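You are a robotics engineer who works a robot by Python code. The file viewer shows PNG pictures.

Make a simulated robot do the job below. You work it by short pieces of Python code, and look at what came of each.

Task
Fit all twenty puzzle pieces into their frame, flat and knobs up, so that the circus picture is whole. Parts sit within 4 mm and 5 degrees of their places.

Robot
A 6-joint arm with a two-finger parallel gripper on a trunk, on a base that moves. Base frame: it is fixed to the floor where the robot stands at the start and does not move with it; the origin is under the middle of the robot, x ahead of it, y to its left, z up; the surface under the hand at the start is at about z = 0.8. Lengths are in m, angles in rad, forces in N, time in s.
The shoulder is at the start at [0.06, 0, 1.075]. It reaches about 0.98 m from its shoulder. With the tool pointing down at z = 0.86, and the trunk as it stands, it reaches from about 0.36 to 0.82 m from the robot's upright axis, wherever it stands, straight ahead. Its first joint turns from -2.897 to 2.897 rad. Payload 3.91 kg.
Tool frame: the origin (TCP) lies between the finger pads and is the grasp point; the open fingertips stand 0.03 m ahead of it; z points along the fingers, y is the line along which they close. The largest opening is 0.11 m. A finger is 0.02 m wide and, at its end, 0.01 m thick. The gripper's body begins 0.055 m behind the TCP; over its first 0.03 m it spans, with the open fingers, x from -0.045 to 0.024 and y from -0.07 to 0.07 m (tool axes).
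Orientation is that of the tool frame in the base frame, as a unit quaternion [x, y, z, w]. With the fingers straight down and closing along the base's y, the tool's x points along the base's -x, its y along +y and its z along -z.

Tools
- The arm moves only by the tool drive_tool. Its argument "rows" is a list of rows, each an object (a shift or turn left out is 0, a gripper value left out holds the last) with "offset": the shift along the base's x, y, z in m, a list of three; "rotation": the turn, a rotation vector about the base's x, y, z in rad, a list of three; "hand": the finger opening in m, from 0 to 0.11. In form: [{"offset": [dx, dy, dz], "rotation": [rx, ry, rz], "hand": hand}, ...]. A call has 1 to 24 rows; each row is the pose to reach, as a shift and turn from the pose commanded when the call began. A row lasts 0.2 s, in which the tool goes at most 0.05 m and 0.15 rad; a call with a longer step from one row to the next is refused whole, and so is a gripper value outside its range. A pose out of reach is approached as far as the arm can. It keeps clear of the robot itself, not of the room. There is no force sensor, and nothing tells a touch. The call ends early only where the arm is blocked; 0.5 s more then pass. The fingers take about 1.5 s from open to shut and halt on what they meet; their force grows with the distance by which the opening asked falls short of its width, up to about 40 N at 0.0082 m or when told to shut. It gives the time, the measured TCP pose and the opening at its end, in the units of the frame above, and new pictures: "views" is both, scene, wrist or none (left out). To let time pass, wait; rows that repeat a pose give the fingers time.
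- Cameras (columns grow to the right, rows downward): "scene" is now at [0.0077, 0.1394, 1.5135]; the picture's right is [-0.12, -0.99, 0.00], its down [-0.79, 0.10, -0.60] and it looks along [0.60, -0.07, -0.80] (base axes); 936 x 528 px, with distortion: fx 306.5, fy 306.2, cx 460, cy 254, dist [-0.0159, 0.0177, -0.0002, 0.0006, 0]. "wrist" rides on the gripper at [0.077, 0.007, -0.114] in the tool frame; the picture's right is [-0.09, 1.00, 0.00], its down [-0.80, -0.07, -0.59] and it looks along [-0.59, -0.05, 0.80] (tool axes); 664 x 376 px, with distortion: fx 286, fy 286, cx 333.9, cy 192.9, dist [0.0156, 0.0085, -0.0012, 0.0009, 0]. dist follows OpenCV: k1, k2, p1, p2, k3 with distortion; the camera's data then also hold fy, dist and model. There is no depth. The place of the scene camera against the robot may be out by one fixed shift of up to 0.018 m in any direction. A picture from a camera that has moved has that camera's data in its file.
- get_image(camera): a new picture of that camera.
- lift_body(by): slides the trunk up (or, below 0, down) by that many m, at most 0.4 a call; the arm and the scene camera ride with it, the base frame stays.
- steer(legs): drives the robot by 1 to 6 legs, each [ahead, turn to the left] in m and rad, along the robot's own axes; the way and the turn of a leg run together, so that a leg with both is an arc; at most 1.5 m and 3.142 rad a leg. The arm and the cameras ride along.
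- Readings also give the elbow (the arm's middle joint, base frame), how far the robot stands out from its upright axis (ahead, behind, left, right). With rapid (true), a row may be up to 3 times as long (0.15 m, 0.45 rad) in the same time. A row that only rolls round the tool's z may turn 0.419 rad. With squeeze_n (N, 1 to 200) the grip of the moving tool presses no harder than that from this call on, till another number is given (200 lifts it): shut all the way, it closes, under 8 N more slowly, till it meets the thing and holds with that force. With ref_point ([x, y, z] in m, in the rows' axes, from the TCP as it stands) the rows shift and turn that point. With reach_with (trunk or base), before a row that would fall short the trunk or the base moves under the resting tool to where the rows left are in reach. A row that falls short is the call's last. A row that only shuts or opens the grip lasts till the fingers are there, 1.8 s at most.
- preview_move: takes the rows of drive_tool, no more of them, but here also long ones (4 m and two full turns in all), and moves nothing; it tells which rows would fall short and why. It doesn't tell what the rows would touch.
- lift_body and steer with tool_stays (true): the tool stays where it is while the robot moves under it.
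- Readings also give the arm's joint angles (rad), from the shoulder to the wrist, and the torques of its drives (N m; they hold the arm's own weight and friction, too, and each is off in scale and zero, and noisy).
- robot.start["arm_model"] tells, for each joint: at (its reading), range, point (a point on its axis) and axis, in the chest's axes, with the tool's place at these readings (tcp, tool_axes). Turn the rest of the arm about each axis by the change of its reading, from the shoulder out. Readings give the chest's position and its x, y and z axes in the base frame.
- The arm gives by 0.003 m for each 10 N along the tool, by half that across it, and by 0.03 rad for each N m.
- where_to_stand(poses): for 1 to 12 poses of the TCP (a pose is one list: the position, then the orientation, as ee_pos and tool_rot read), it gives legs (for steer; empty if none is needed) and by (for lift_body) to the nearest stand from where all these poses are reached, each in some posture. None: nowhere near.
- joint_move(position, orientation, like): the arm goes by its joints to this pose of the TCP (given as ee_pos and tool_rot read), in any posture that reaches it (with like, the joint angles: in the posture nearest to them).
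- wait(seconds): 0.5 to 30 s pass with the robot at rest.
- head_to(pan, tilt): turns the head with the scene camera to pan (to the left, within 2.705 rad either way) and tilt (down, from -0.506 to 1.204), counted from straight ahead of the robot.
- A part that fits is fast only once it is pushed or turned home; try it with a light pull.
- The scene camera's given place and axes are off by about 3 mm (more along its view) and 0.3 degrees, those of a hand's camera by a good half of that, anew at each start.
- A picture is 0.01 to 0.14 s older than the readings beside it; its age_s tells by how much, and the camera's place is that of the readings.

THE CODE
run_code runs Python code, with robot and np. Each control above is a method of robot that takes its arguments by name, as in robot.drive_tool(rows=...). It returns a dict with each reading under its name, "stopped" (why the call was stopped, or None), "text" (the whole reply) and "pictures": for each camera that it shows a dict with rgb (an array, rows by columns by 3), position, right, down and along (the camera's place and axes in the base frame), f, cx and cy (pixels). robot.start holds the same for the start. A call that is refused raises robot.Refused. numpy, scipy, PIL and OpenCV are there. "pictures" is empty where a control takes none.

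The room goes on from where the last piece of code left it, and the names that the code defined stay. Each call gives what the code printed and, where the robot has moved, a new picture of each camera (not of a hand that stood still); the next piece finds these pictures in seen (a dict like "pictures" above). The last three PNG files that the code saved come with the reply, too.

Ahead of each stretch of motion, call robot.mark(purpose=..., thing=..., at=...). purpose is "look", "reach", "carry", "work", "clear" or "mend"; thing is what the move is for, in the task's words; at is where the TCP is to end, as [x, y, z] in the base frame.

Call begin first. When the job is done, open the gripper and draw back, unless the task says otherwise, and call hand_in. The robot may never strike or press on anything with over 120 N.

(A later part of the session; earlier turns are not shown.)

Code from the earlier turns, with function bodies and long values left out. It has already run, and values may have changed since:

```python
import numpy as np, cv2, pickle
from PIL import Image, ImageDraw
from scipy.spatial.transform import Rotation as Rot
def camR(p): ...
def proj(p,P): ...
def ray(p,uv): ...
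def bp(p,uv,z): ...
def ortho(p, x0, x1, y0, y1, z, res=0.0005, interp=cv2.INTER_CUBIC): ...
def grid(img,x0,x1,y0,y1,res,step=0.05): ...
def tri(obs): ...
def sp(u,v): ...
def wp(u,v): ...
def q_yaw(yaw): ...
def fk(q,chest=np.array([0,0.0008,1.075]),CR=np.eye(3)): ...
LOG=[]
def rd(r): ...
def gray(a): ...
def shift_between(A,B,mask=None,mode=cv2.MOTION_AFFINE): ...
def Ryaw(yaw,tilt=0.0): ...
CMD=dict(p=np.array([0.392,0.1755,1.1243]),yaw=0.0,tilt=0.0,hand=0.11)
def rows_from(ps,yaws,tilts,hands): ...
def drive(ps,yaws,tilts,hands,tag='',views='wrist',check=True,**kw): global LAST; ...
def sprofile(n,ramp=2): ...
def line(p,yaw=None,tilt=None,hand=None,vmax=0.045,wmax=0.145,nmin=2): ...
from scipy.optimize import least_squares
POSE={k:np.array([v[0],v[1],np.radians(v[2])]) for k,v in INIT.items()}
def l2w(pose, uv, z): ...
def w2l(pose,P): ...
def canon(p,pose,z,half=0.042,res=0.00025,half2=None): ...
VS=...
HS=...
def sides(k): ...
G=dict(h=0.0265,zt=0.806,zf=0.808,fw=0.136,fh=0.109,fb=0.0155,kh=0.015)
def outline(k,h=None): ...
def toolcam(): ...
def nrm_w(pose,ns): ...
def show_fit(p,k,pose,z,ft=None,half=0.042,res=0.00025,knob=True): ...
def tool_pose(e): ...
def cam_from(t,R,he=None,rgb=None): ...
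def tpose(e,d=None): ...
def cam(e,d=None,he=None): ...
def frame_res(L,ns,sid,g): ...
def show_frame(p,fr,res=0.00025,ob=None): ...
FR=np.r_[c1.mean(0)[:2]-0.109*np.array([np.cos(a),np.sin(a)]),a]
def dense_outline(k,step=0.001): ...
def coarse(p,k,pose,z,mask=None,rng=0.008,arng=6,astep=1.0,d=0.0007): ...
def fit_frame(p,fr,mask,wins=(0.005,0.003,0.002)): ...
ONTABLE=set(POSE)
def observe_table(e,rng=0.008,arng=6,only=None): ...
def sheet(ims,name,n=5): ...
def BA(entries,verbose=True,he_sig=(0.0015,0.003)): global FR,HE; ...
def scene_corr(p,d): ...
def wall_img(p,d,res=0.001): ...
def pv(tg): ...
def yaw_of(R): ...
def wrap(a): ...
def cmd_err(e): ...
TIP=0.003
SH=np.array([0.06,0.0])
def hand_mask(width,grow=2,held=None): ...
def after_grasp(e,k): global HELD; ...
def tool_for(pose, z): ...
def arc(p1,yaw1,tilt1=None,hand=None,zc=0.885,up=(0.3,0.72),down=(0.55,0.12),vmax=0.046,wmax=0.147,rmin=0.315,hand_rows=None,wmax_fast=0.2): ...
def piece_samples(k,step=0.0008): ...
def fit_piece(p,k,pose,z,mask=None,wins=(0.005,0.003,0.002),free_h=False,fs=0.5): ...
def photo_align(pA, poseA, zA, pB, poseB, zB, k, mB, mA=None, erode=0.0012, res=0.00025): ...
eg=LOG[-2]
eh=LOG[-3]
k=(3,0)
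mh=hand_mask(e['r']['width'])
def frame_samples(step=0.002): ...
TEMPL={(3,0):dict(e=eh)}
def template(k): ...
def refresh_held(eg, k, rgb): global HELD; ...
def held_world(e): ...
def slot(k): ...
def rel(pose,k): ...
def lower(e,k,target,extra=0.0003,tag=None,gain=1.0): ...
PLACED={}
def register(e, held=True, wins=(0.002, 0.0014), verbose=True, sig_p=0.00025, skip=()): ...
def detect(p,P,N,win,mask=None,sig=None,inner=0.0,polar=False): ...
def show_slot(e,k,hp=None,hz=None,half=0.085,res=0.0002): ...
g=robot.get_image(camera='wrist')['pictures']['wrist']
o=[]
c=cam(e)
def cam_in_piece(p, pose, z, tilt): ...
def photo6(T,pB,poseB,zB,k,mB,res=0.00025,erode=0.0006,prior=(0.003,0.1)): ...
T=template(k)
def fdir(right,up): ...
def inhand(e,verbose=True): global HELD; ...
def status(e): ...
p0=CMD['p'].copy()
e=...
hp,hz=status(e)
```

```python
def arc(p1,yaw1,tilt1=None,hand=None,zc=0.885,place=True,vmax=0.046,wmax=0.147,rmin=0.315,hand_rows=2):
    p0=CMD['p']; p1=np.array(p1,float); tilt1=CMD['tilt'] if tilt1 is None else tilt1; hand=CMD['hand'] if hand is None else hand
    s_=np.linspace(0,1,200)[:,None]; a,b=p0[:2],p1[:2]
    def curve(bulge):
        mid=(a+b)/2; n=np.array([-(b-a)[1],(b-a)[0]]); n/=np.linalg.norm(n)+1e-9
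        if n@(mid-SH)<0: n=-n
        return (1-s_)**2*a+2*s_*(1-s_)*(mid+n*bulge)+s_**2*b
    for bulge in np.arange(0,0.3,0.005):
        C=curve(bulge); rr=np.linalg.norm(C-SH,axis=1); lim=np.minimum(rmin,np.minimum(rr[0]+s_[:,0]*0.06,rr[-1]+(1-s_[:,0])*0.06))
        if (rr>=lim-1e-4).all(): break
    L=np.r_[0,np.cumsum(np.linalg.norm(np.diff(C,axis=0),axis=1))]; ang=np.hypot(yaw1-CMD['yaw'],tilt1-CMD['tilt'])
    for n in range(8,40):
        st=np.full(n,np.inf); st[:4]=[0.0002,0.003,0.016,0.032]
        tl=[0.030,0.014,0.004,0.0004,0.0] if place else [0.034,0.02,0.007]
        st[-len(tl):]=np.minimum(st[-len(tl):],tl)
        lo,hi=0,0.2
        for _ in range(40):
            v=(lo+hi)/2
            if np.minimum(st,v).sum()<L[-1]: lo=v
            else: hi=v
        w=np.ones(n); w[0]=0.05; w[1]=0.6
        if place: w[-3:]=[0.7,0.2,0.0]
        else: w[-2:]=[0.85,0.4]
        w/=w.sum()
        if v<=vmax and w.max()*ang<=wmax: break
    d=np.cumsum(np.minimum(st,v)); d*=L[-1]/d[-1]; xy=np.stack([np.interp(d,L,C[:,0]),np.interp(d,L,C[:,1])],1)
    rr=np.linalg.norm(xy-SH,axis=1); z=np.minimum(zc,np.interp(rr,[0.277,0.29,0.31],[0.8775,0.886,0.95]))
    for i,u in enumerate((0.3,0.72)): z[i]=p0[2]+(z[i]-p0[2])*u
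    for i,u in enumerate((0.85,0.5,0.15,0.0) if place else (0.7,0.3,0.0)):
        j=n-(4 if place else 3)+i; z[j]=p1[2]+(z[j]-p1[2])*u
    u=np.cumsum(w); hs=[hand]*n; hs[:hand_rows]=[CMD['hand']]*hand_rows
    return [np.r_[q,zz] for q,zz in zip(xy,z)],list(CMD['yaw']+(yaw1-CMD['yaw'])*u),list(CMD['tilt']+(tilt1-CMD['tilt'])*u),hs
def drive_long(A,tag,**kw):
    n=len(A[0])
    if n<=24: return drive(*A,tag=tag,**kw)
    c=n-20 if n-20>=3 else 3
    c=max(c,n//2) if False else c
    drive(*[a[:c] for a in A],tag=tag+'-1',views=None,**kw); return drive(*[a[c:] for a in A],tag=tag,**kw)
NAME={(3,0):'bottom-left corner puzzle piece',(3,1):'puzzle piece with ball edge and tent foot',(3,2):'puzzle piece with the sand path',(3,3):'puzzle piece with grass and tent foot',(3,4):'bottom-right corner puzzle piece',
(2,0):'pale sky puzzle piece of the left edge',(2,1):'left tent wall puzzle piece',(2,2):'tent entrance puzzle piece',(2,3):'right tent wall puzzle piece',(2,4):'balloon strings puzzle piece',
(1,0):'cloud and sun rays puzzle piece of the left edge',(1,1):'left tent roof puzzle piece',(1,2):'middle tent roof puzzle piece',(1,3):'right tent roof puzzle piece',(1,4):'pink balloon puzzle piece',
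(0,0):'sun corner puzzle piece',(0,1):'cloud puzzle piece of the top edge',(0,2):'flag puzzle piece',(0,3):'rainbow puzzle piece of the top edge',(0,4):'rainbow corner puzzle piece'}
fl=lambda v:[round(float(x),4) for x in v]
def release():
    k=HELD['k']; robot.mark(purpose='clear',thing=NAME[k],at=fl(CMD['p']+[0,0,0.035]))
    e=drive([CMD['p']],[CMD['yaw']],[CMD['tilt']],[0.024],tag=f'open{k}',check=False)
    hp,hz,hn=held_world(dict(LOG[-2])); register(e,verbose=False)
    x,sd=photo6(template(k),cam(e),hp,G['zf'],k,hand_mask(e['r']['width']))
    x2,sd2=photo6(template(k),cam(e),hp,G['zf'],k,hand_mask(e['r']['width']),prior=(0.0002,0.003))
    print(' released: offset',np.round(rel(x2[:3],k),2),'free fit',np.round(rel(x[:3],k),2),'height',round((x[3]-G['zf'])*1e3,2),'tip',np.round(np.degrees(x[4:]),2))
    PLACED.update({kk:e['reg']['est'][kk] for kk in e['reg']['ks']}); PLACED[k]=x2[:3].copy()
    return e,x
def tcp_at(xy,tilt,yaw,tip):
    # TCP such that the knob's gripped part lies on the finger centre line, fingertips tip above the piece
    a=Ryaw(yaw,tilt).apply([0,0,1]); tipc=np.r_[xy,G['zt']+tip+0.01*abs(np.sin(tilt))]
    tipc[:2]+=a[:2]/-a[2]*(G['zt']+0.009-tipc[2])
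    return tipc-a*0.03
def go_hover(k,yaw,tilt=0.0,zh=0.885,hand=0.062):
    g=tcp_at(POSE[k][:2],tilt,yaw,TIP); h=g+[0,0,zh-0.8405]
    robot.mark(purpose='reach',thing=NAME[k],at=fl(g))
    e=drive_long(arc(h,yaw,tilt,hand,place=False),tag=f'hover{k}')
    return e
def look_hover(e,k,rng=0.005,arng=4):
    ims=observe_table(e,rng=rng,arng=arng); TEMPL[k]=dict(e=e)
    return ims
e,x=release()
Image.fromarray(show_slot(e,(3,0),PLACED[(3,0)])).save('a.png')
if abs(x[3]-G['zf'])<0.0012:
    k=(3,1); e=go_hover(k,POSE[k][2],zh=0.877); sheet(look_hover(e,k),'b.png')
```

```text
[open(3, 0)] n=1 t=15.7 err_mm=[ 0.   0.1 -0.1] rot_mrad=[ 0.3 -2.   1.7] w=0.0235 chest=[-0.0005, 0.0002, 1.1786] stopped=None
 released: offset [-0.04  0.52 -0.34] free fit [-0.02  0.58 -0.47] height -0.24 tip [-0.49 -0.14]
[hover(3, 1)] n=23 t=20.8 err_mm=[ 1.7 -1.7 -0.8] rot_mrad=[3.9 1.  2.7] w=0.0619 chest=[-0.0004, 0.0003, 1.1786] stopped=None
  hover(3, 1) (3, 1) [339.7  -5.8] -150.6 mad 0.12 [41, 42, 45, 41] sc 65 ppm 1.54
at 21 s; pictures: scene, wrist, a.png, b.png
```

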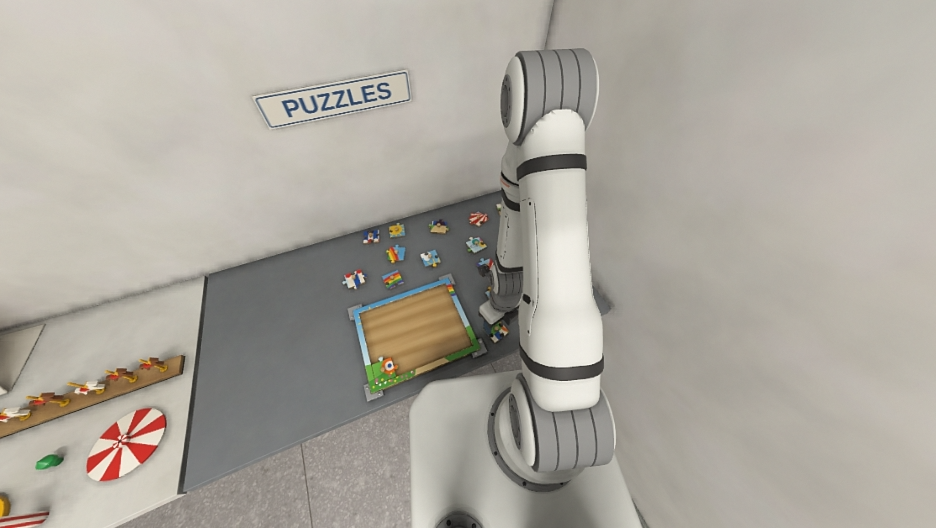

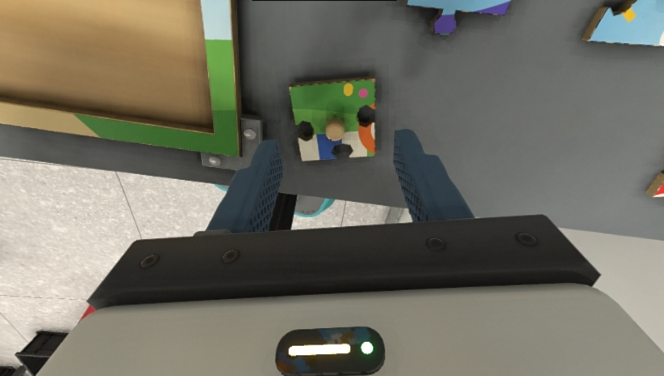

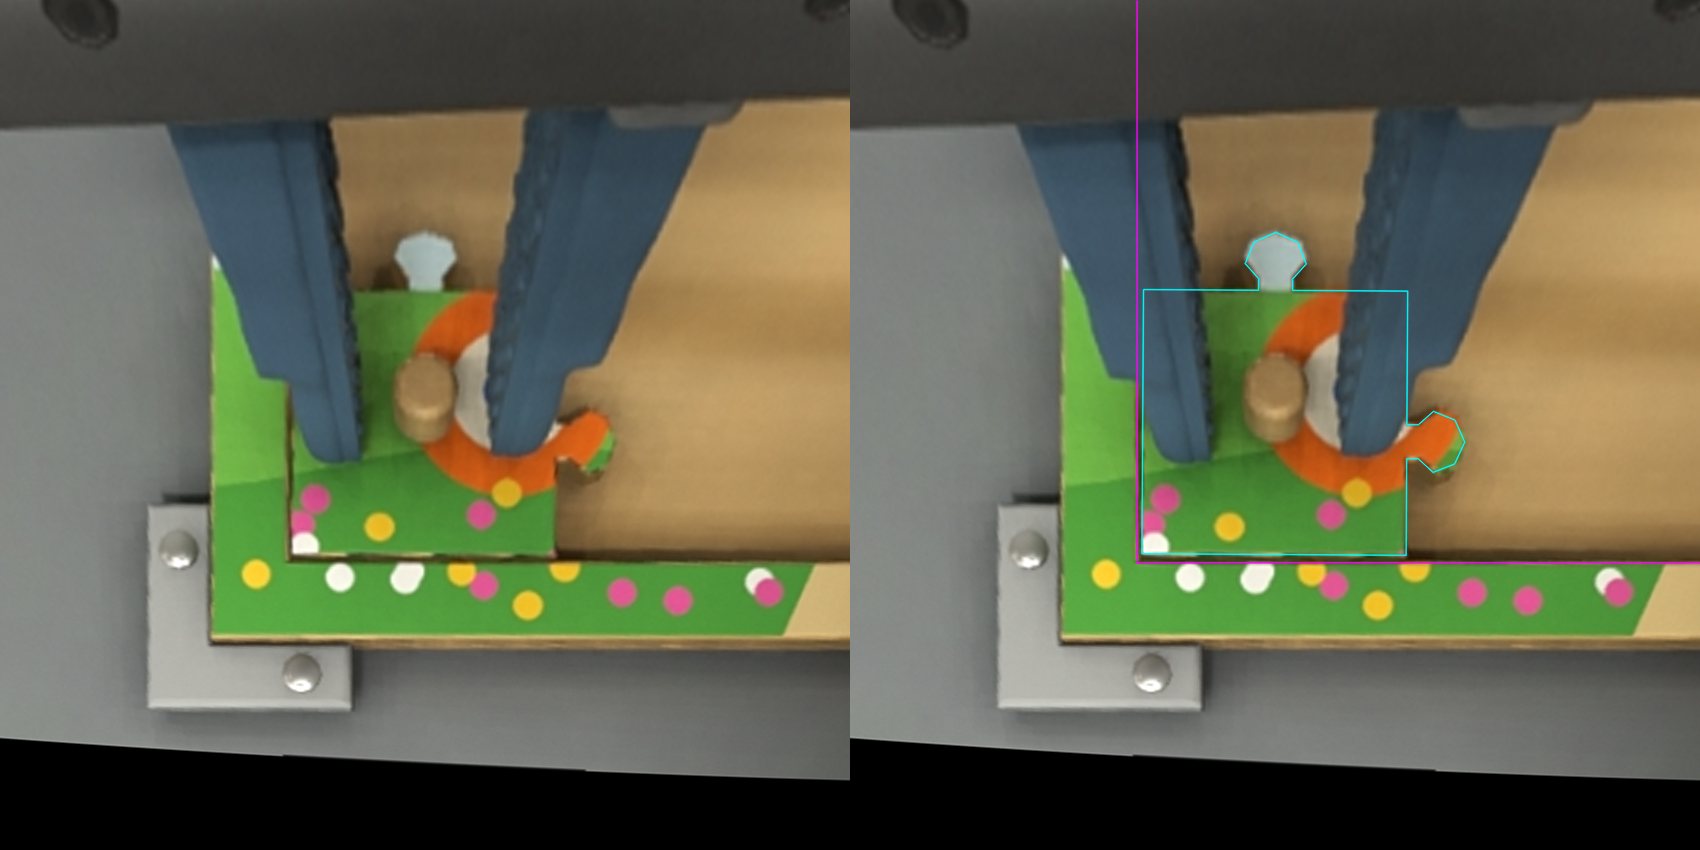

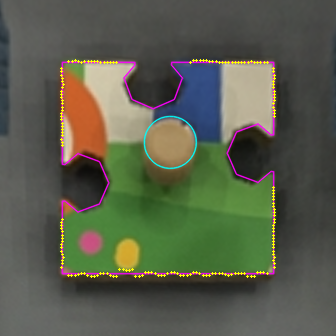

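```python
e=LOG[-1]; print(POSE[(3,1)],e['pic']['position'],seen['wrist']['position'],e['r']['joint angles'],e['r']['joint torques'])
g=robot.get_image(camera='wrist')['pictures']['wrist']
print('image shift',cv2.phaseCorrelate(gray(g['rgb'])[10:130,20:640].copy(),gray(e['pic']['rgb'])[10:130,20:640].copy()))
ft=fit_frame(cam(e),FR,hand_mask(e['r']['width']),wins=(0.004,0.002,0.0015)); e['obs'][('F',)]=ft; print(ft['pose'],ft['cnt'])
for e_ in LOG:
    if e_['tag'] in('down(3, 0)','ease(3,0)','open(3, 0)'):
        o=e_['reg']['obs'][0]; e_['obs']={('F',):dict(uv=o[5],ns=o[2],sid=o[3],ppm=o[4],pose=FR)}
P30=rel(PLACED[(3,0)],(3,0))
BA(LOG)
def from_rel(k,r_): s_=slot(k); return np.r_[l2w(s_,np.array(r_[:2])*1e-3,0)[:2],s_[2]+np.radians(r_[2])]
PLACED[(3,0)]=from_rel((3,0),P30)
for e_ in LOG[2:]:
    ce=cmd_err(e_); c=e_['cmd']['p']; rad=(c[:2]-SH)/np.linalg.norm(c[:2]-SH); tan=np.array([-rad[1],rad[0]])
    rr=np.array(e_['r']['ee_pos'])-c
    print(e_['tag'],'true-cmd xy',np.round(ce[0][:2]*1e3,2),'rad,tan,z',np.round([ce[0][:2]@rad*1e3,ce[0][:2]@tan*1e3,ce[0][2]*1e3],2),'yaw',round(ce[1]*1e3,1),'reading',np.round([rr[:2]@rad*1e3,rr[:2]@tan*1e3,rr[2]*1e3],2))
print(POSE[(3,1)])
```

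```text
[ 0.33878358 -0.00473587 -2.63296876] [0.4105 0.024  0.9892] [0.4105 0.024  0.9892] [0.026, 0.721, 0.0, 2.553, -0.037, -0.129, 2.642] [0.11, -15.63, 0.02, -0.81, 0.04, 0.08, 0.04]
image shift ((0.4892555803752998, -0.004780294596201884), 0.9892394075520833)
[0.36991701 0.22481768 0.27408036] [0, 27, 61, 0, 0, 44, 50, 0]
cost 720 HE [-1.29 -1.42  0.42  0.13 -2.11 -0.75] +- [0.32 0.25 1.38 0.58 0.67 1.38]
{'h': (np.float64(26.44), np.float64(0.04)), 'zt': (np.float64(807.25), np.float64(1.41)), 'zf': (np.float64(811.33), np.float64(1.4)), 'fw': (np.float64(135.79), np.float64(0.13)), 'fh': (np.float64(108.2), np.float64(0.13)), 'fb': (np.float64(15.17), np.float64(0.03))}
FR [369.18 225.15] 15.439 [0.3  0.28 1.37]
   way1 [ 0.07 -0.07 -0.09  0.29 -0.38  0.54]
   hover18 [ 0.44  0.13  0.   -0.15  0.28  0.54]
   grasp(3,0) [ 0.   -0.06  0.65 -0.21 -0.45  0.29]
   over(3,0) [ 0.39  0.35 -0.88  1.22  0.59 -0.76]
   down(3, 0) [-0.18 -0.17  0.42 -0.79 -0.46 -1.02]
   ease(3,0) [ 0.45  0.05  0.44 -0.58 -0.58  0.2 ]
   open(3, 0) [ 0.11  0.03 -0.19  0.08 -0.07 -1.14]
   hover(3, 1) [-0.3   0.37 -0.42 -0.45 -0.32 -0.68]
way1 true-cmd xy [ 0.37 -0.73] rad,tan,z [ 0.31 -0.76 -0.21] yaw 1.8 reading [ 0.06 -0.41  0.  ]
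hover18 true-cmd xy [ 0.1  -0.09] rad,tan,z [ 0.13 -0.04 -0.68] yaw -0.5 reading [-0.37 -0.16 -0.5 ]
grasp(3,0) true-cmd xy [-0.78 -1.13] rad,tan,z [-0.27 -1.34 -0.69] yaw -3.9 reading [-0.55 -0.6  -1.26]
over(3,0) true-cmd xy [ 1.12 -0.68] rad,tan,z [ 0.05 -1.31 -0.94] yaw 3.1 reading [-0.82 -1.83  0.09]
down(3, 0) true-cmd xy [ 1.24 -0.02] rad,tan,z [ 0.67 -1.05  2.74] yaw -7.4 reading [ 0.85 -1.71  2.35]
ease(3,0) true-cmd xy [-0.32 -0.47] rad,tan,z [-0.57  0.01  0.14] yaw -5.9 reading [-0.07  0.15  0.15]
open(3, 0) true-cmd xy [-0.13 -0.38] rad,tan,z [-0.39 -0.1  -0.44] yaw -0.9 reading [ 0.13  0.04 -0.05]
hover(3, 1) true-cmd xy [ 1.12 -1.75] rad,tan,z [ 1.15 -1.73 -1.31] yaw 1.5 reading [ 1.74 -1.63 -0.82]
[ 0.33878281 -0.00541379 -2.632475  ]
at 21 s; pictures: none, as the robot has not moved
```

```python
def grasp(k,comp=np.zeros(3)):
    tgt=tcp_at(POSE[k][:2],CMD['tilt'],CMD['yaw'],TIP)+[0,0,0.0005]-comp; p0=CMD['p'].copy(); us=[0.2,0.5,0.78,0.94,1.0]
    ps=[np.r_[p0[:2]+(tgt[:2]-p0[:2])*min(1,u*1.8),p0[2]+(tgt[2]-p0[2])*u] for u in us]+[tgt]
    return drive(ps,[CMD['yaw']]*6,[CMD['tilt']]*6,[0.024]*5+[0.0],tag=f'grasp{k}',squeeze_n=20)
def errs(e):
    ce=cmd_err(e); c=e['cmd']['p']; rad=(c[:2]-SH)/np.linalg.norm(c[:2]-SH); tan=np.array([-rad[1],rad[0]])
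    print(' ',e['tag'],'true-cmd rad,tan,z',np.round([ce[0][:2]@rad*1e3,ce[0][:2]@tan*1e3,ce[0][2]*1e3],2),'yaw',round(ce[1]*1e3,1),'q',e['r']['joint angles'],'tq',e['r']['joint torques'])
def after_grasp(e,k):
    global HELD
    ONTABLE.discard(k); c=cam(e); m=hand_mask(e['r']['width'])
    ps,sc=coarse(c,k,POSE[k],G['zt'],m,0.003,3)
    t,R=tpose(e); HELD=dict(k=k,cam=c,t=t,R=R,pose=ps,z=G['zt'],eg=e)
    inhand(e,verbose=False); x=inhand(e)
    print(' grasp: width',e['r']['width'],'moved',np.round((x[:2]-POSE[k][:2])*1e3,2),round(np.degrees(wrap(x[2]-POSE[k][2])),2),'z-zt',round((x[3]-G['zt'])*1e3,2))
    return show_fit(c,k,x[:3],x[3])
k=(3,1); e=grasp(k); im=after_grasp(e,k)
ft=fit_frame(cam(e),FR,hand_mask(e['r']['width'],held=HELD),wins=(0.003,0.002,0.0015)); e['obs']={('F',):ft}
register(e); errs(e)
Image.fromarray(im).resize((672,672)).save('a.png')
```

```text
[grasp(3, 1)] n=6 t=23.3 err_mm=[ 0.3  0.1 -1.7] rot_mrad=[ 2.9 -3.4  0.7] w=0.0107 chest=[-0.0005, 0.0001, 1.1786] stopped=None
 in tool mm [ 0.54 -0.48 32.74] dyaw -0.09 tip deg [0.77 1.74] sd [0.27 0.19 0.73] [0.6  1.49 1.82]
 grasp: width 0.0107 moved [0.38 0.6 ] -0.38 z-zt -1.12
 reg d [-0.69 -0.88 -0.34 -0.37 -0.25 -0.01] mad 0.15 n {'F': 182}
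  grasp(3, 1) true-cmd rad,tan,z [-0.57 -1.04 -2.22] yaw 0.8 q [0.023, 0.846, 0.0, 2.52, -0.014, -0.227, 2.623] tq [0.14, -16.6, 0.28, -0.26, -0.11, 0.07, 0.08]
at 23 s; pictures: scene, wrist, a.png
```

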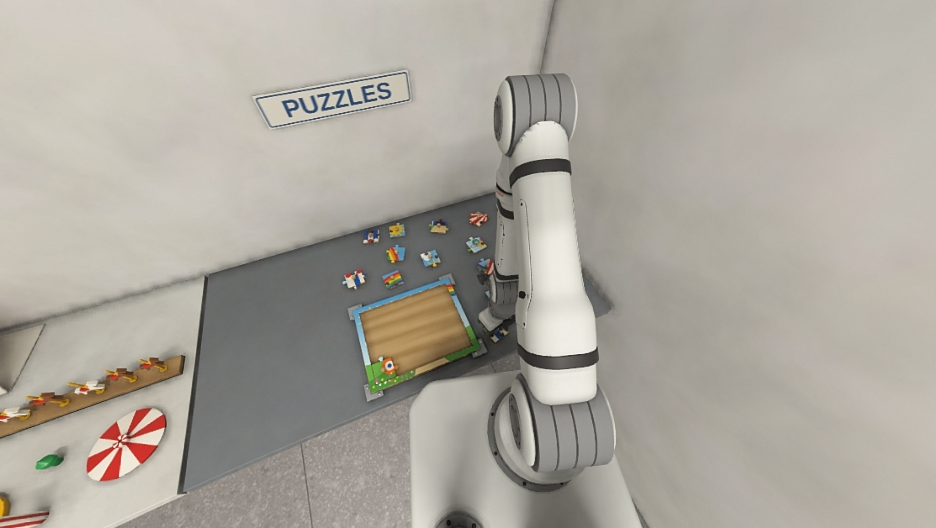

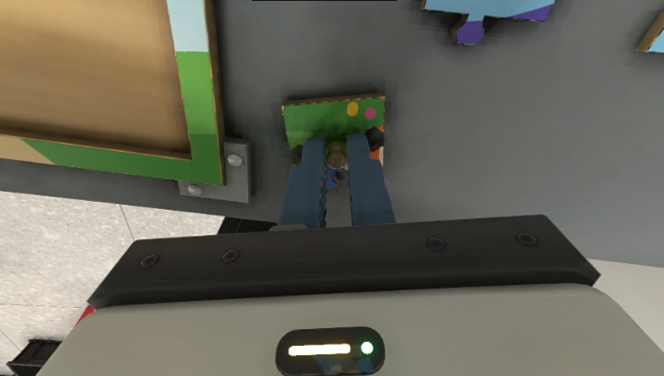

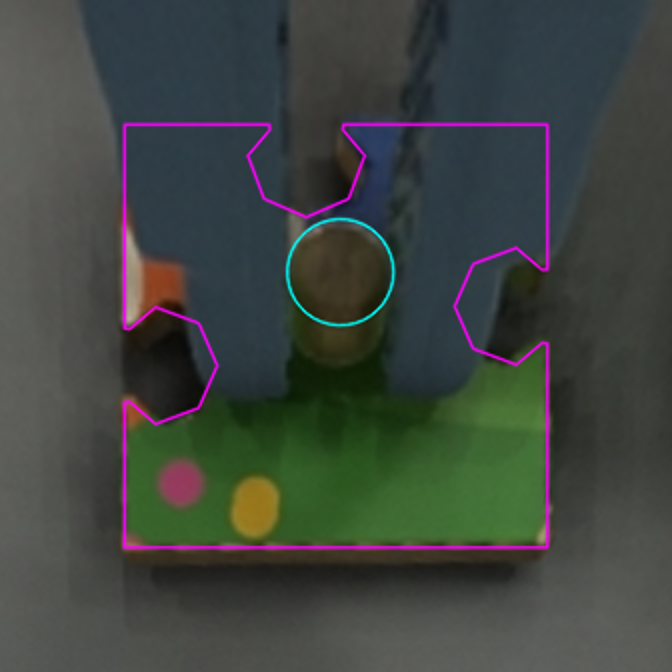

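```python
def tabcrop(e,k,side,res=0.00005):
    c=cam(e); ft=fit_piece(c,k,e['obs'][('T',k)]['pose'],G['zt'],hand_mask(e['r']['width']),wins=(0.002,0.0015,0.0012)); ps=ft['pose']
    n,t,ty,o=sides(k)[side]; A,B=np.meshgrid(np.arange(-0.011,0.011,res),np.arange(0.015,-0.003,-res)*ty)
    L=n*(G['h']+B[...,None])+t*(o+A[...,None]); uv=proj(c,l2w(ps,L,G['zt'])).astype(np.float32)
    im=cv2.remap(c['rgb'],uv[...,0],uv[...,1],cv2.INTER_CUBIC)[:360,:440].copy()
    im=np.clip(im.astype(float)*1.5,0,255).astype(np.uint8)
    for a in np.arange(-10,11,2):
        for b in np.arange(-2,15,2): cv2.circle(im,(int((a+11)*20),int((15-b)*20)),2 if (a==0 or b==0) else 1,(255,0,255),-1)
    return im
E={e_['tag']:e_ for e_ in LOG}
ims=[tabcrop(E['hover18'],(3,0),0),tabcrop(E['hover18'],(3,0),1),tabcrop(E['hover18'],(1,1),0),tabcrop(E['hover18'],(1,1),3)]+[tabcrop(E['grasp(3,0)'],(1,0),i) for i in (0,1,2)]+[tabcrop(E['hover18'],(1,1),2)]+[tabcrop(E['hover(3, 1)'],(3,1),i) for i in (0,1,3)]+[tabcrop(E['hover18'],(1,0),0)]
sheet(ims,'a.png',4)
```

```text
at 23 s; pictures: a.png
```

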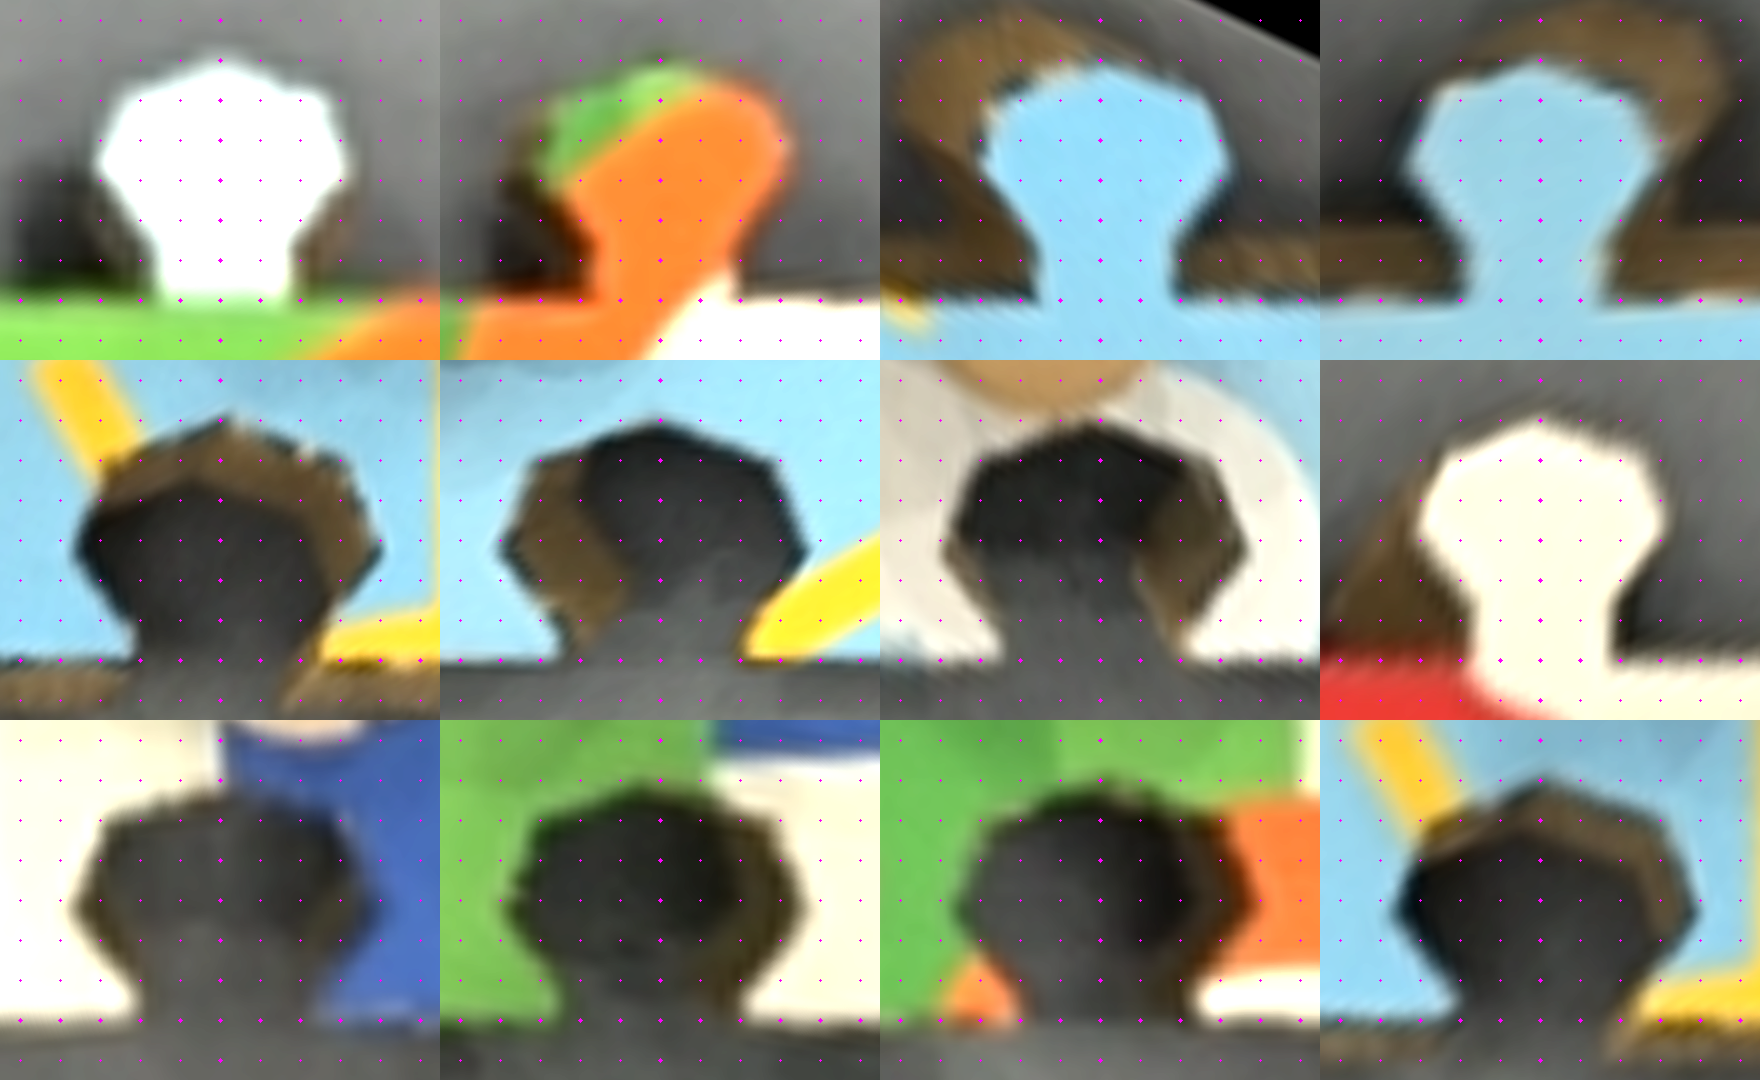

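```python
for D in(VS,HS):
    for kk,(o_,v_) in list(D.items()): D[kk]=(o_,round(v_/3.7)*3.52)
TABP=[(-3.35,0),(-3.35,2.9),(-6.3,6.8),(-4.95,10.2),(0,11.95),(4.95,10.2),(6.3,6.8),(3.35,2.9),(3.35,0)]
BLKP=[(-4.6,0),(-4.6,-1.3),(-7.6,-5.5),(-5.85,-9.85),(0,-12.1),(5.85,-9.85),(7.6,-5.5),(4.6,-1.3),(4.6,0)]
def outline(k,h=None):
    h=G['h'] if h is None else h; out=[]
    for (n,t,ty,o),sg in zip(sides(k),(1,-1,-1,1)):
        out.append(n*h-sg*t*h)
        for a,b in {1:TABP,-1:BLKP,0:[]}[ty]: out.append(n*(h+b*1e-3)+t*(o+sg*a*1e-3))
    return np.array(out)
def full_samples(k,step=0.0008):
    o=outline(k); P=[];N=[]
    for a,b in zip(o,np.roll(o,-1,0)):
        L=np.linalg.norm(b-a); t=(b-a)/L; mg=0.0014 if L>0.007 else 0.001
        if L<0.003: continue
        n=max(1,int(round((L-2*mg)/step)))
        for i in range(n): P.append(a+t*(mg+(L-2*mg)*(i+.5)/n)); N.append((-t[1],t[0]))
    return np.array(P),np.array(N)
def knob_mask(m,c,pose,z):
    a=np.linspace(0,6.283,12); P=np.concatenate([l2w(pose,np.stack([np.cos(a),np.sin(a)],-1)*0.007,z+hh) for hh in(0,G['kh']+0.001)]); uv=proj(c,P); m=m.copy()
    if np.isfinite(uv).all() and abs(uv).max()<3000: cv2.fillPoly(m,[cv2.convexHull(np.round(uv).astype(np.int32))],1)
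    return m
def fit_full(p,k,pose,z,mask,wins=(0.0015,0.0012)):
    pose=np.array(pose,float); pts,ns=full_samples(k); mask=knob_mask(mask,p,pose,z)
    for w in wins:
        uv,ok,st,ppm=detect(p,l2w(pose,pts,z),nrm_w(pose,ns),w,mask,inner=0.15); Q=bp(p,uv[ok],z)
        sol=least_squares(lambda x:((w2l(x,Q)-pts[ok])*ns[ok]).sum(1)*1e3,pose,loss='cauchy',f_scale=0.4,x_scale=[1e-3,1e-3,0.03]); pose=sol.x
    return dict(pose=pose,uv=uv[ok],mad=np.median(abs(sol.fun)),n=int(ok.sum()))
def template(k):
    t=TEMPL[k]
    if 'cam' not in t:
        e=t['e']; c=cam(e); m=hand_mask(e['r']['width']); ft=fit_piece(c,k,e['obs'][('T',k)]['pose'],G['zt'],m,wins=(0.002,0.0015)); f2=fit_full(c,k,ft['pose'],G['zt'],m)
        t.update(cam=c,pose=f2['pose'],z=G['zt'],mask=m)
    return t
def photo6(T,pB,poseB,zB,k,mB,res=0.00025,prior=(0.003,0.1),tip0=(0,0),keep=None):
    half=0.042; px=lambda L:np.stack([(L[...,0]+half)/res-.5,(half-L[...,1])/res-.5],-1)
    M=np.zeros((336,336),np.uint8); cv2.fillPoly(M,[np.round(px(outline(k))).astype(np.int32)],1)
    n=int(0.0013/res); M=cv2.erode(M,cv2.getStructuringElement(cv2.MORPH_ELLIPSE,(2*n+1,2*n+1)))
    for p,ps,z,m in((T['cam'],T['pose'],T['z'],T['mask']),(pB,poseB,zB,mB)):
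        q=dict(p); q['rgb']=np.repeat(((1-m)*255).astype(np.uint8)[...,None],3,2); M&=(canon(q,ps,z)[...,0]>250).astype(np.uint8)
        for hh in np.linspace(0,G['kh'],4):
            c=px(w2l(ps,bp(p,proj(p,np.r_[ps[:2],z+hh]),z)))[0]; cv2.circle(M,(int(c[0]),int(c[1])),int(0.0085/res),0,-1)
    w_=M.astype(np.float32); g=lambda a,s_:cv2.GaussianBlur(a,(0,0),s_); den=g(w_,12)[...,None]+1e-6; den2=g(w_,2.0)[...,None]+1e-6
    def feat(im):
        f=np.log(im.astype(np.float32)+25); f=f-0.5*f.mean(-1,keepdims=True); f=f*w_[...,None]
        return (g(f,2.0)/den2-g(f,12)/den)[M>0]
    FA=feat(canon(T['cam'],T['pose'],T['z'])); x=np.r_[poseB,zB,tip0]; x0=x.copy(); steps=np.array([1e-4,1e-4,0.003,3e-4,0.01,0.01])
    F_=lambda x:feat(canon(cam_in_piece(pB,x[:3],x[3],x[4:]),x[:3],x[3]))
    pts,ns=full_samples(k); mE=knob_mask(mB,pB,poseB,zB)
    for it in range(14):
        F=F_(x); gain=np.clip((F*FA).sum()/(F*F).sum(),0.6,1.6); r0=(F*gain-FA).ravel()
        J=np.stack([(F_(x+np.eye(6)[j]*steps[j])-F_(x-np.eye(6)[j]*steps[j])).ravel()*gain/2 for j in range(6)],1)
        w=1/(1+(r0/0.06)**2); var=max(np.mean(w*r0**2),0.012**2)*500; Hh=(J*w[:,None]).T@J/var; b=(J*w[:,None]).T@r0/var
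        q=cam_in_piece(pB,x[:3],x[3],x[4:]); uv,ok,st,ppm=detect(q,l2w(x[:3],pts,x[3]),nrm_w(x[:3],ns),0.0014,mE,inner=0.15)
        E_=lambda x:((w2l(x[:3],bp(cam_in_piece(pB,x[:3],x[3],x[4:]),uv[ok],x[3]))-pts[ok])*ns[ok]).sum(1)/0.0006
        re=E_(x); Je=np.stack([E_(x+np.eye(6)[j]*steps[j])-re for j in range(6)],1); we=1/(1+(re/0.8)**2)
        Hh+=(Je*we[:,None]).T@Je; b+=(Je*we[:,None]).T@re
        pw=(steps/np.array([0.01,0.01,0.3,prior[0],prior[1],prior[1]]))**2; Hh+=np.diag(pw); b+=pw*(x-x0)/steps
        d=-np.linalg.solve(Hh,b); x+=d*steps
        if abs(d).max()<0.04: break
    if keep is not None: keep['uv']=uv[ok]
    return x,np.sqrt(np.diag(np.linalg.inv(Hh)))*steps
def inhand(e,verbose=True,free=False):
    k=HELD['k']; T=template(k); c2=dict(HELD['cam'],rgb=e['pic']['rgb']); m=hand_mask(e['r']['width']); kp={}
    x,sd=photo6(T,c2,HELD['pose'],HELD['z0'],k,m,prior=(0.003,0.1) if free else (0.0005,0.004),keep=kp)
    if verbose: print(' in tool'+(' (free)' if free else ''),np.round(HELD['R'].inv().apply(np.r_[x[:2],x[3]]-HELD['t'])*1e3,2),'dyaw',round(np.degrees(x[2]-HELD['pose'][2]),2),'tip',np.round(np.degrees(HELD['R'].inv().apply([x[4],x[5],0]))[:2],2),'sd',np.round(sd[[0,1,3]]*1e3,2),np.round(np.degrees(sd[[2,4,5]]),2))
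    if not free: HELD.update(pose=x[:3],z=x[3],tip=x[4:])
    HELD['im']=show_fit(c2,k,x[:3],x[3],kp,knob=False); return x
def after_grasp(e,k):
    global HELD
    ONTABLE.discard(k); c=cam(e); m=hand_mask(e['r']['width'])
    ps,sc=coarse(c,k,POSE[k],G['zt'],m,0.003,3)
    t,R=tpose(e); HELD=dict(k=k,cam=c,t=t,R=R,pose=ps,z=G['zt'],z0=G['zt'],eg=e)
    inhand(e,verbose=False); inhand(e,free=True); x=inhand(e)
    print(' grasp: width',e['r']['width'],'moved',np.round((x[:2]-POSE[k][:2])*1e3,2),round(np.degrees(wrap(x[2]-POSE[k][2])),2),'z-zt',round((x[3]-G['zt'])*1e3,2))
    return HELD['im']
TEMPL[(3,0)]=dict(e=eh); TEMPL[(3,1)]=dict(e=E['hover(3, 1)'])
im=after_grasp(LOG[-1],(3,1)); print(np.degrees(template((3,1))['pose'][2]),np.degrees(HELD['pose'][2]))
def carry(k,turn_sign=None,hgt=0.0115,bias=np.zeros(3),zc=0.885):
    p1,dy=tool_for(slot(k),G['zf']+hgt)
    if turn_sign and np.sign(dy)!=turn_sign: dy+=turn_sign*2*np.pi
    p1=p1+bias; A=arc(p1,CMD['yaw']+dy,zc=zc)
    robot.mark(purpose='carry',thing=NAME[k],at=fl(p1-[0,0,hgt]))
    e=drive_long(A,tag=f'over{k}')
    return e
def measure(e,name='a.png',extra=()):
    inhand(e,free=True); inhand(e); register(e); hp,hz=status(e); errs(e)
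    im=show_slot(e,HELD['k'],hp); im[:336,850:850+336]=HELD['im'] if False else im[:336,850:850+336]
    side=np.zeros((850,280,3),np.uint8); side[:280]=cv2.resize(HELD['im'],(280,280),interpolation=cv2.INTER_AREA)
    Image.fromarray(np.hstack([im,side])).save(name); return hp,hz
e=carry((3,1),bias=np.array([0,0,0.001])); hp,hz=measure(e)
```

```text
in tool (free) [ 0.42 -0.4  32.17] dyaw -0.14 tip [ 0.32 -0.23] sd [0.16 0.11 0.38] [0.3  0.75 0.67]
 in tool [ 0.61 -0.39 31.77] dyaw -0.01 tip [-0.01 -0.03] sd [0.11 0.09 0.29] [0.19 0.22 0.22]
 grasp: width 0.0107 moved [-0.19 -0.34] -0.01 z-zt -0.49
-150.81987266856524 -150.83776676582988
[over(3, 1)] n=24 t=28.4 err_mm=[ 1.3 -1.  -0.3] rot_mrad=[ 1.2  6.2 -0.3] w=0.0107 chest=[-0.0004, 0.0003, 1.1786] stopped=None
 in tool (free) [ 0.18 -0.32 32.9 ] dyaw 0.06 tip [-0.62 -0.1 ] sd [0.14 0.1  0.33] [0.24 0.61 0.54]
 in tool [ 0.38 -0.37 32.37] dyaw -0.05 tip [-0.08  0.02] sd [0.1  0.09 0.27] [0.17 0.21 0.21]
 reg d [-0.38  0.31  0.7  -0.71 -0.82 -1.04] mad 0.15 n {'F': 460, '(3, 0)': 83}
 offset [ 0.49  0.77 -0.23] height 12.47 cmd err(right,up,z) [0.59 0.62 0.57] yaw mrad -2.3 q [-0.862, 0.791, 0.0, 2.382, -0.192, -0.028, 0.785] tq [-0.1, -18.1, 0.26, -1.79, 0.1, -0.07, 0.02]
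  over(3, 1) true-cmd rad,tan,z [ 0.18 -0.83  0.57] yaw -2.3 q [-0.862, 0.791, 0.0, 2.382, -0.192, -0.028, 0.785] tq [-0.1, -18.1, 0.26, -1.79, 0.1, -0.07, 0.02]
at 28 s; pictures: scene, wrist, a.png
```

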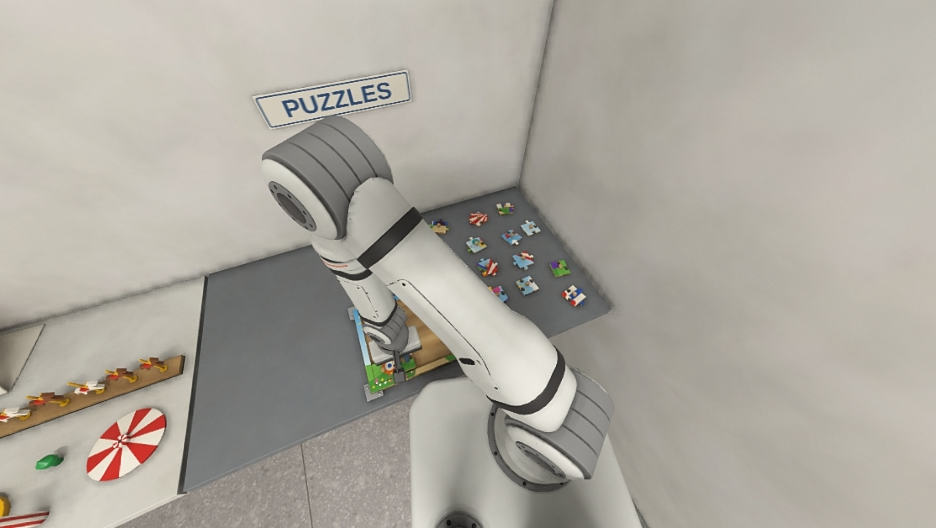

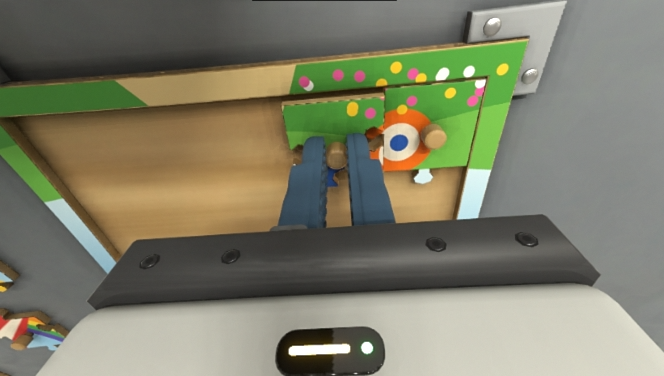

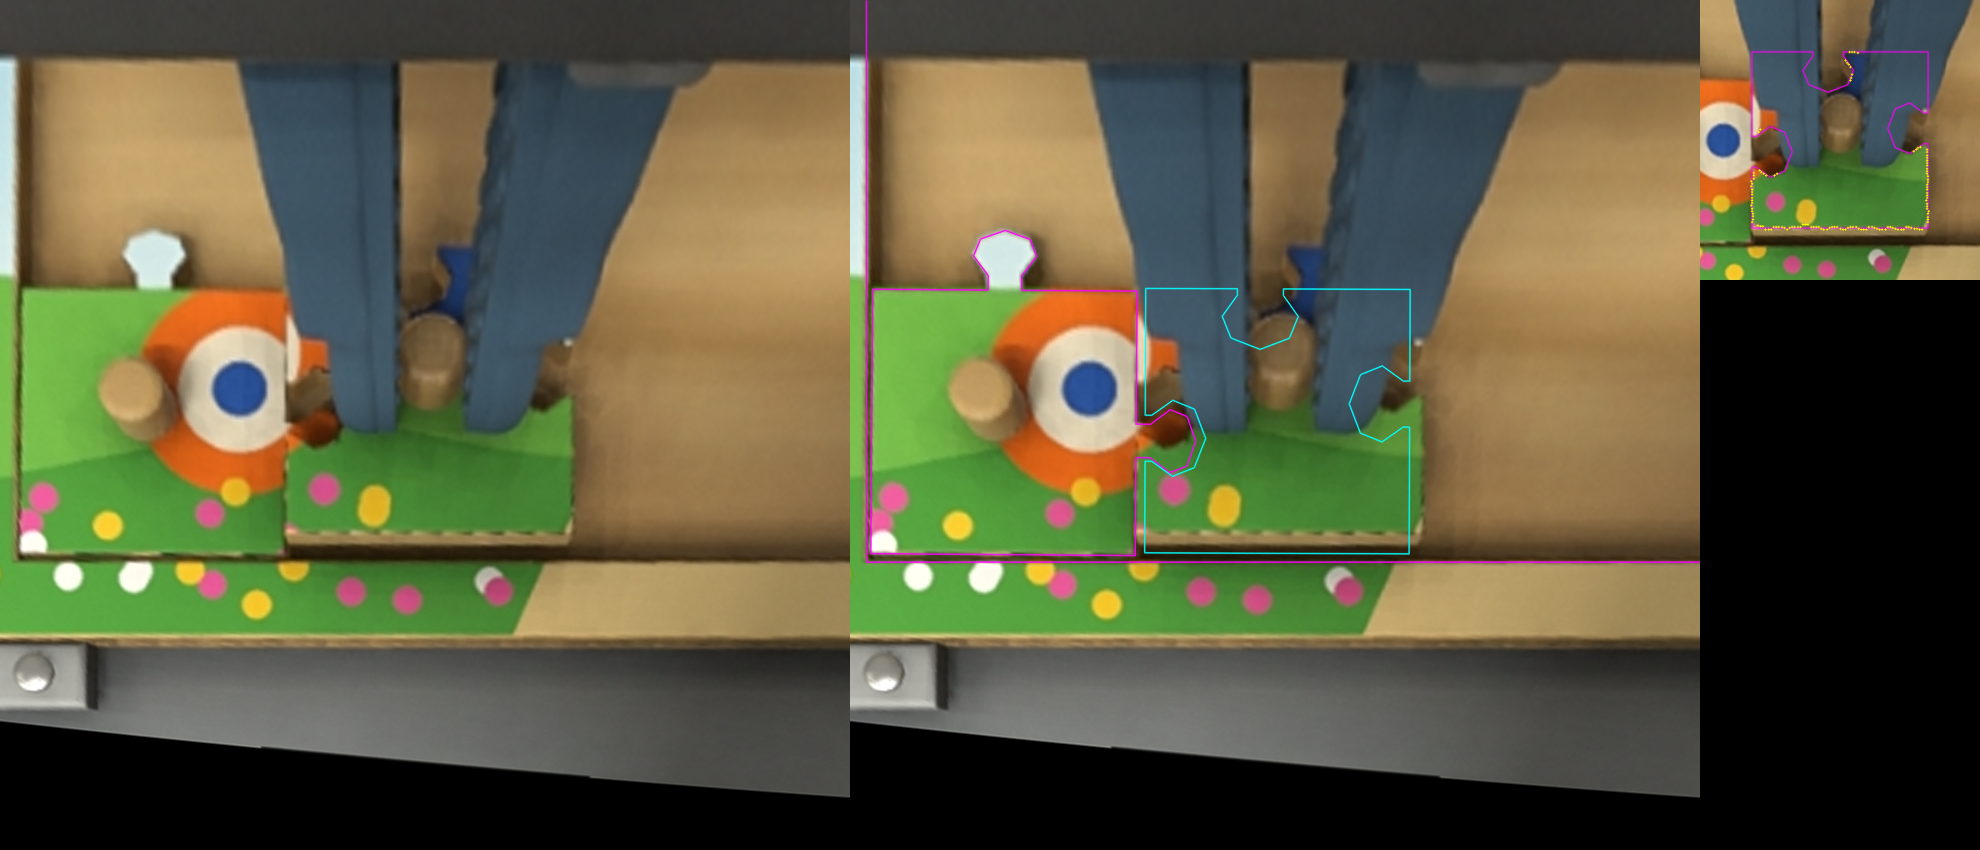

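```python
dfh=(G['fw']-0.02704)-G['fh']; G['fh']+=dfh; FR[:2]+=fdir(0,dfh*1e3)[:2]
print('neighbour',np.round(rel(PLACED[(3,0)],(3,0)),2),np.round(rel(LOG[-1]['reg']['est'][(3,0)],(3,0)),2))
from scipy.spatial import cKDTree
from matplotlib.path import Path as MPath
```

```text
neighbour [-0.04  0.29 -0.34] [-0.14  0.3  -0.41]
Traceback (most recent call last):
  File "code33", line 5, in <module>
    from matplotlib.path import Path as MPath
ModuleNotFoundError: No module named 'matplotlib'
at 28 s; pictures: none, as the robot has not moved
```

```python
def sdist(P,poly):
    a=poly; b=np.roll(poly,-1,0); ab=b-a; t=np.clip(((P[:,None]-a)*ab).sum(-1)/(ab*ab).sum(-1),0,1)
    d=np.linalg.norm(P[:,None]-a-t[...,None]*ab,axis=-1).min(1)
    cond=((a[:,1]>P[:,None,1])!=(b[:,1]>P[:,None,1]))&(P[:,None,0]<ab[:,0]*(P[:,None,1]-a[:,1])/np.where(ab[:,1]==0,1e-12,ab[:,1])+a[:,0])
    return np.where(cond.sum(1)%2==1,-d,d)
def clearances(k,pose,est,virtual=False):
    out={}; O=l2w(pose,outline(k),0)[:,:2]; L=w2l(FR,O)
    for nm,cnd,v in(('top',k[0]==0,G['fh']-L[:,1]),('bottom',k[0]==3,G['fh']+L[:,1]),('left',k[1]==0,G['fw']+L[:,0]),('right',k[1]==4,G['fw']-L[:,0])):
        if cnd: out[nm]=(np.sort(v)[:4],1.0)
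    for kk in[(k[0]+a,k[1]+b) for a,b in((0,1),(0,-1),(1,0),(-1,0))]:
        if kk not in POSE or (kk not in est and not virtual): continue
        Q=l2w(est[kk] if kk in est else slot(kk),outline(kk),0)[:,:2]
        out[kk]=(np.sort(np.r_[sdist(O,Q),sdist(Q,O)])[:24],1.0 if kk in est else 0.35)
    return out
def minclear(k,pose,est): return {str(n):round(float(v[0].min()*1e3),2) for n,v in clearances(k,pose,est).items()}
from scipy.optimize import minimize
def best_target(k,est):
    def f(r_):
        c=clearances(k,from_rel(k,r_),est,True)
        return np.log(sum(w*np.exp(-v*1e3/0.3).sum()*(3 if isinstance(n,str) else 1) for n,(v,w) in c.items()))+0.3*(r_[0]**2+r_[1]**2+0.3*r_[2]**2)
    r_=minimize(f,np.zeros(3),method='Nelder-Mead',options=dict(xatol=0.01,fatol=1e-3,initial_simplex=np.r_[np.zeros((1,3)),np.eye(3)*0.3])).x
    return from_rel(k,r_)
def lower(e,k,target,to=-0.0003,tag=None,us=(0.2,0.52,0.82,1.0),gain=1.0):
    hp,hz,hn=held_world(e); t,R=tpose(e); dy=wrap(target[2]-hp[2])*gain
    tn=np.r_[target[:2],0]+Rot.from_euler('z',dy).apply(np.r_[t[:2]-hp[:2],0])
    d=np.r_[(tn[:2]-t[:2])*gain,G['zf']+to-hz]; p0=CMD['p'].copy(); y0=CMD['yaw']
    rad=(p0[:2]-SH)/np.linalg.norm(p0[:2]-SH); tan=np.array([-rad[1],rad[0]])
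    print(' correction rad,tan,z',np.round([d[:2]@rad*1e3,d[:2]@tan*1e3,d[2]*1e3],2),'deg',round(np.degrees(dy),2))
    ps=[p0+np.r_[d[:2],d[2]*u] for u in us]; n=len(us)
    return drive(ps,[y0+dy]*n,[CMD['tilt']]*n,[CMD['hand']]*n,tag=tag or f'down{k}')
k=(3,1); e=LOG[-1]; est=e['reg']['est']; tg=best_target(k,est); print('target',np.round(rel(tg,k),2),minclear(k,tg,est),'now',minclear(k,held_world(e)[0],est))
e=lower(e,k,tg,to=0.009,us=(0.6,1.0),tag='near(3,1)'); hp,hz=measure(e); print(minclear(k,hp,e['reg']['est']))
```

```text
target [-0.02  0.05 -0.07] {'bottom': 1.21, '(3, 0)': 1.01} now {'bottom': 1.64, '(3, 0)': 0.27}
 correction rad,tan,z [-0.13  0.71 -3.47] deg 0.16
[near(3,1)] n=2 t=29.3 err_mm=[ 1.4 -1.  -1. ] rot_mrad=[0.  0.  2.8] w=0.0107 chest=[-0.0005, 0.0002, 1.1786] stopped=None
 in tool (free) [ 0.22 -0.31 32.81] dyaw 0.16 tip [-0.62  0.1 ] sd [0.14 0.1  0.33] [0.24 0.61 0.54]
 in tool [ 0.38 -0.35 32.34] dyaw 0.05 tip [-0.08  0.05] sd [0.1  0.09 0.27] [0.17 0.21 0.21]
 reg d [-0.51 -0.24  0.54 -0.42 -0.64 -6.8 ] mad 0.17 n {'F': 423, '(3, 0)': 82}
 offset [ 0.49 -0.18 -0.04] height 8.03 cmd err(right,up,z) [ 1.1   0.21 -0.43] yaw mrad -2.8 q [-0.866, 0.801, 0.0, 2.381, -0.026, -0.042, 0.616] tq [-0.04, -18.16, 0.06, -1.65, -0.07, 0.15, 0.04]
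  near(3,1) true-cmd rad,tan,z [-0.45 -1.02 -0.43] yaw -2.8 q [-0.866, 0.801, 0.0, 2.381, -0.026, -0.042, 0.616] tq [-0.04, -18.16, 0.06, -1.65, -0.07, 0.15, 0.04]
{'bottom': 1.0, '(3, 0)': 0.6}
at 29 s; pictures: scene, wrist, a.png
```

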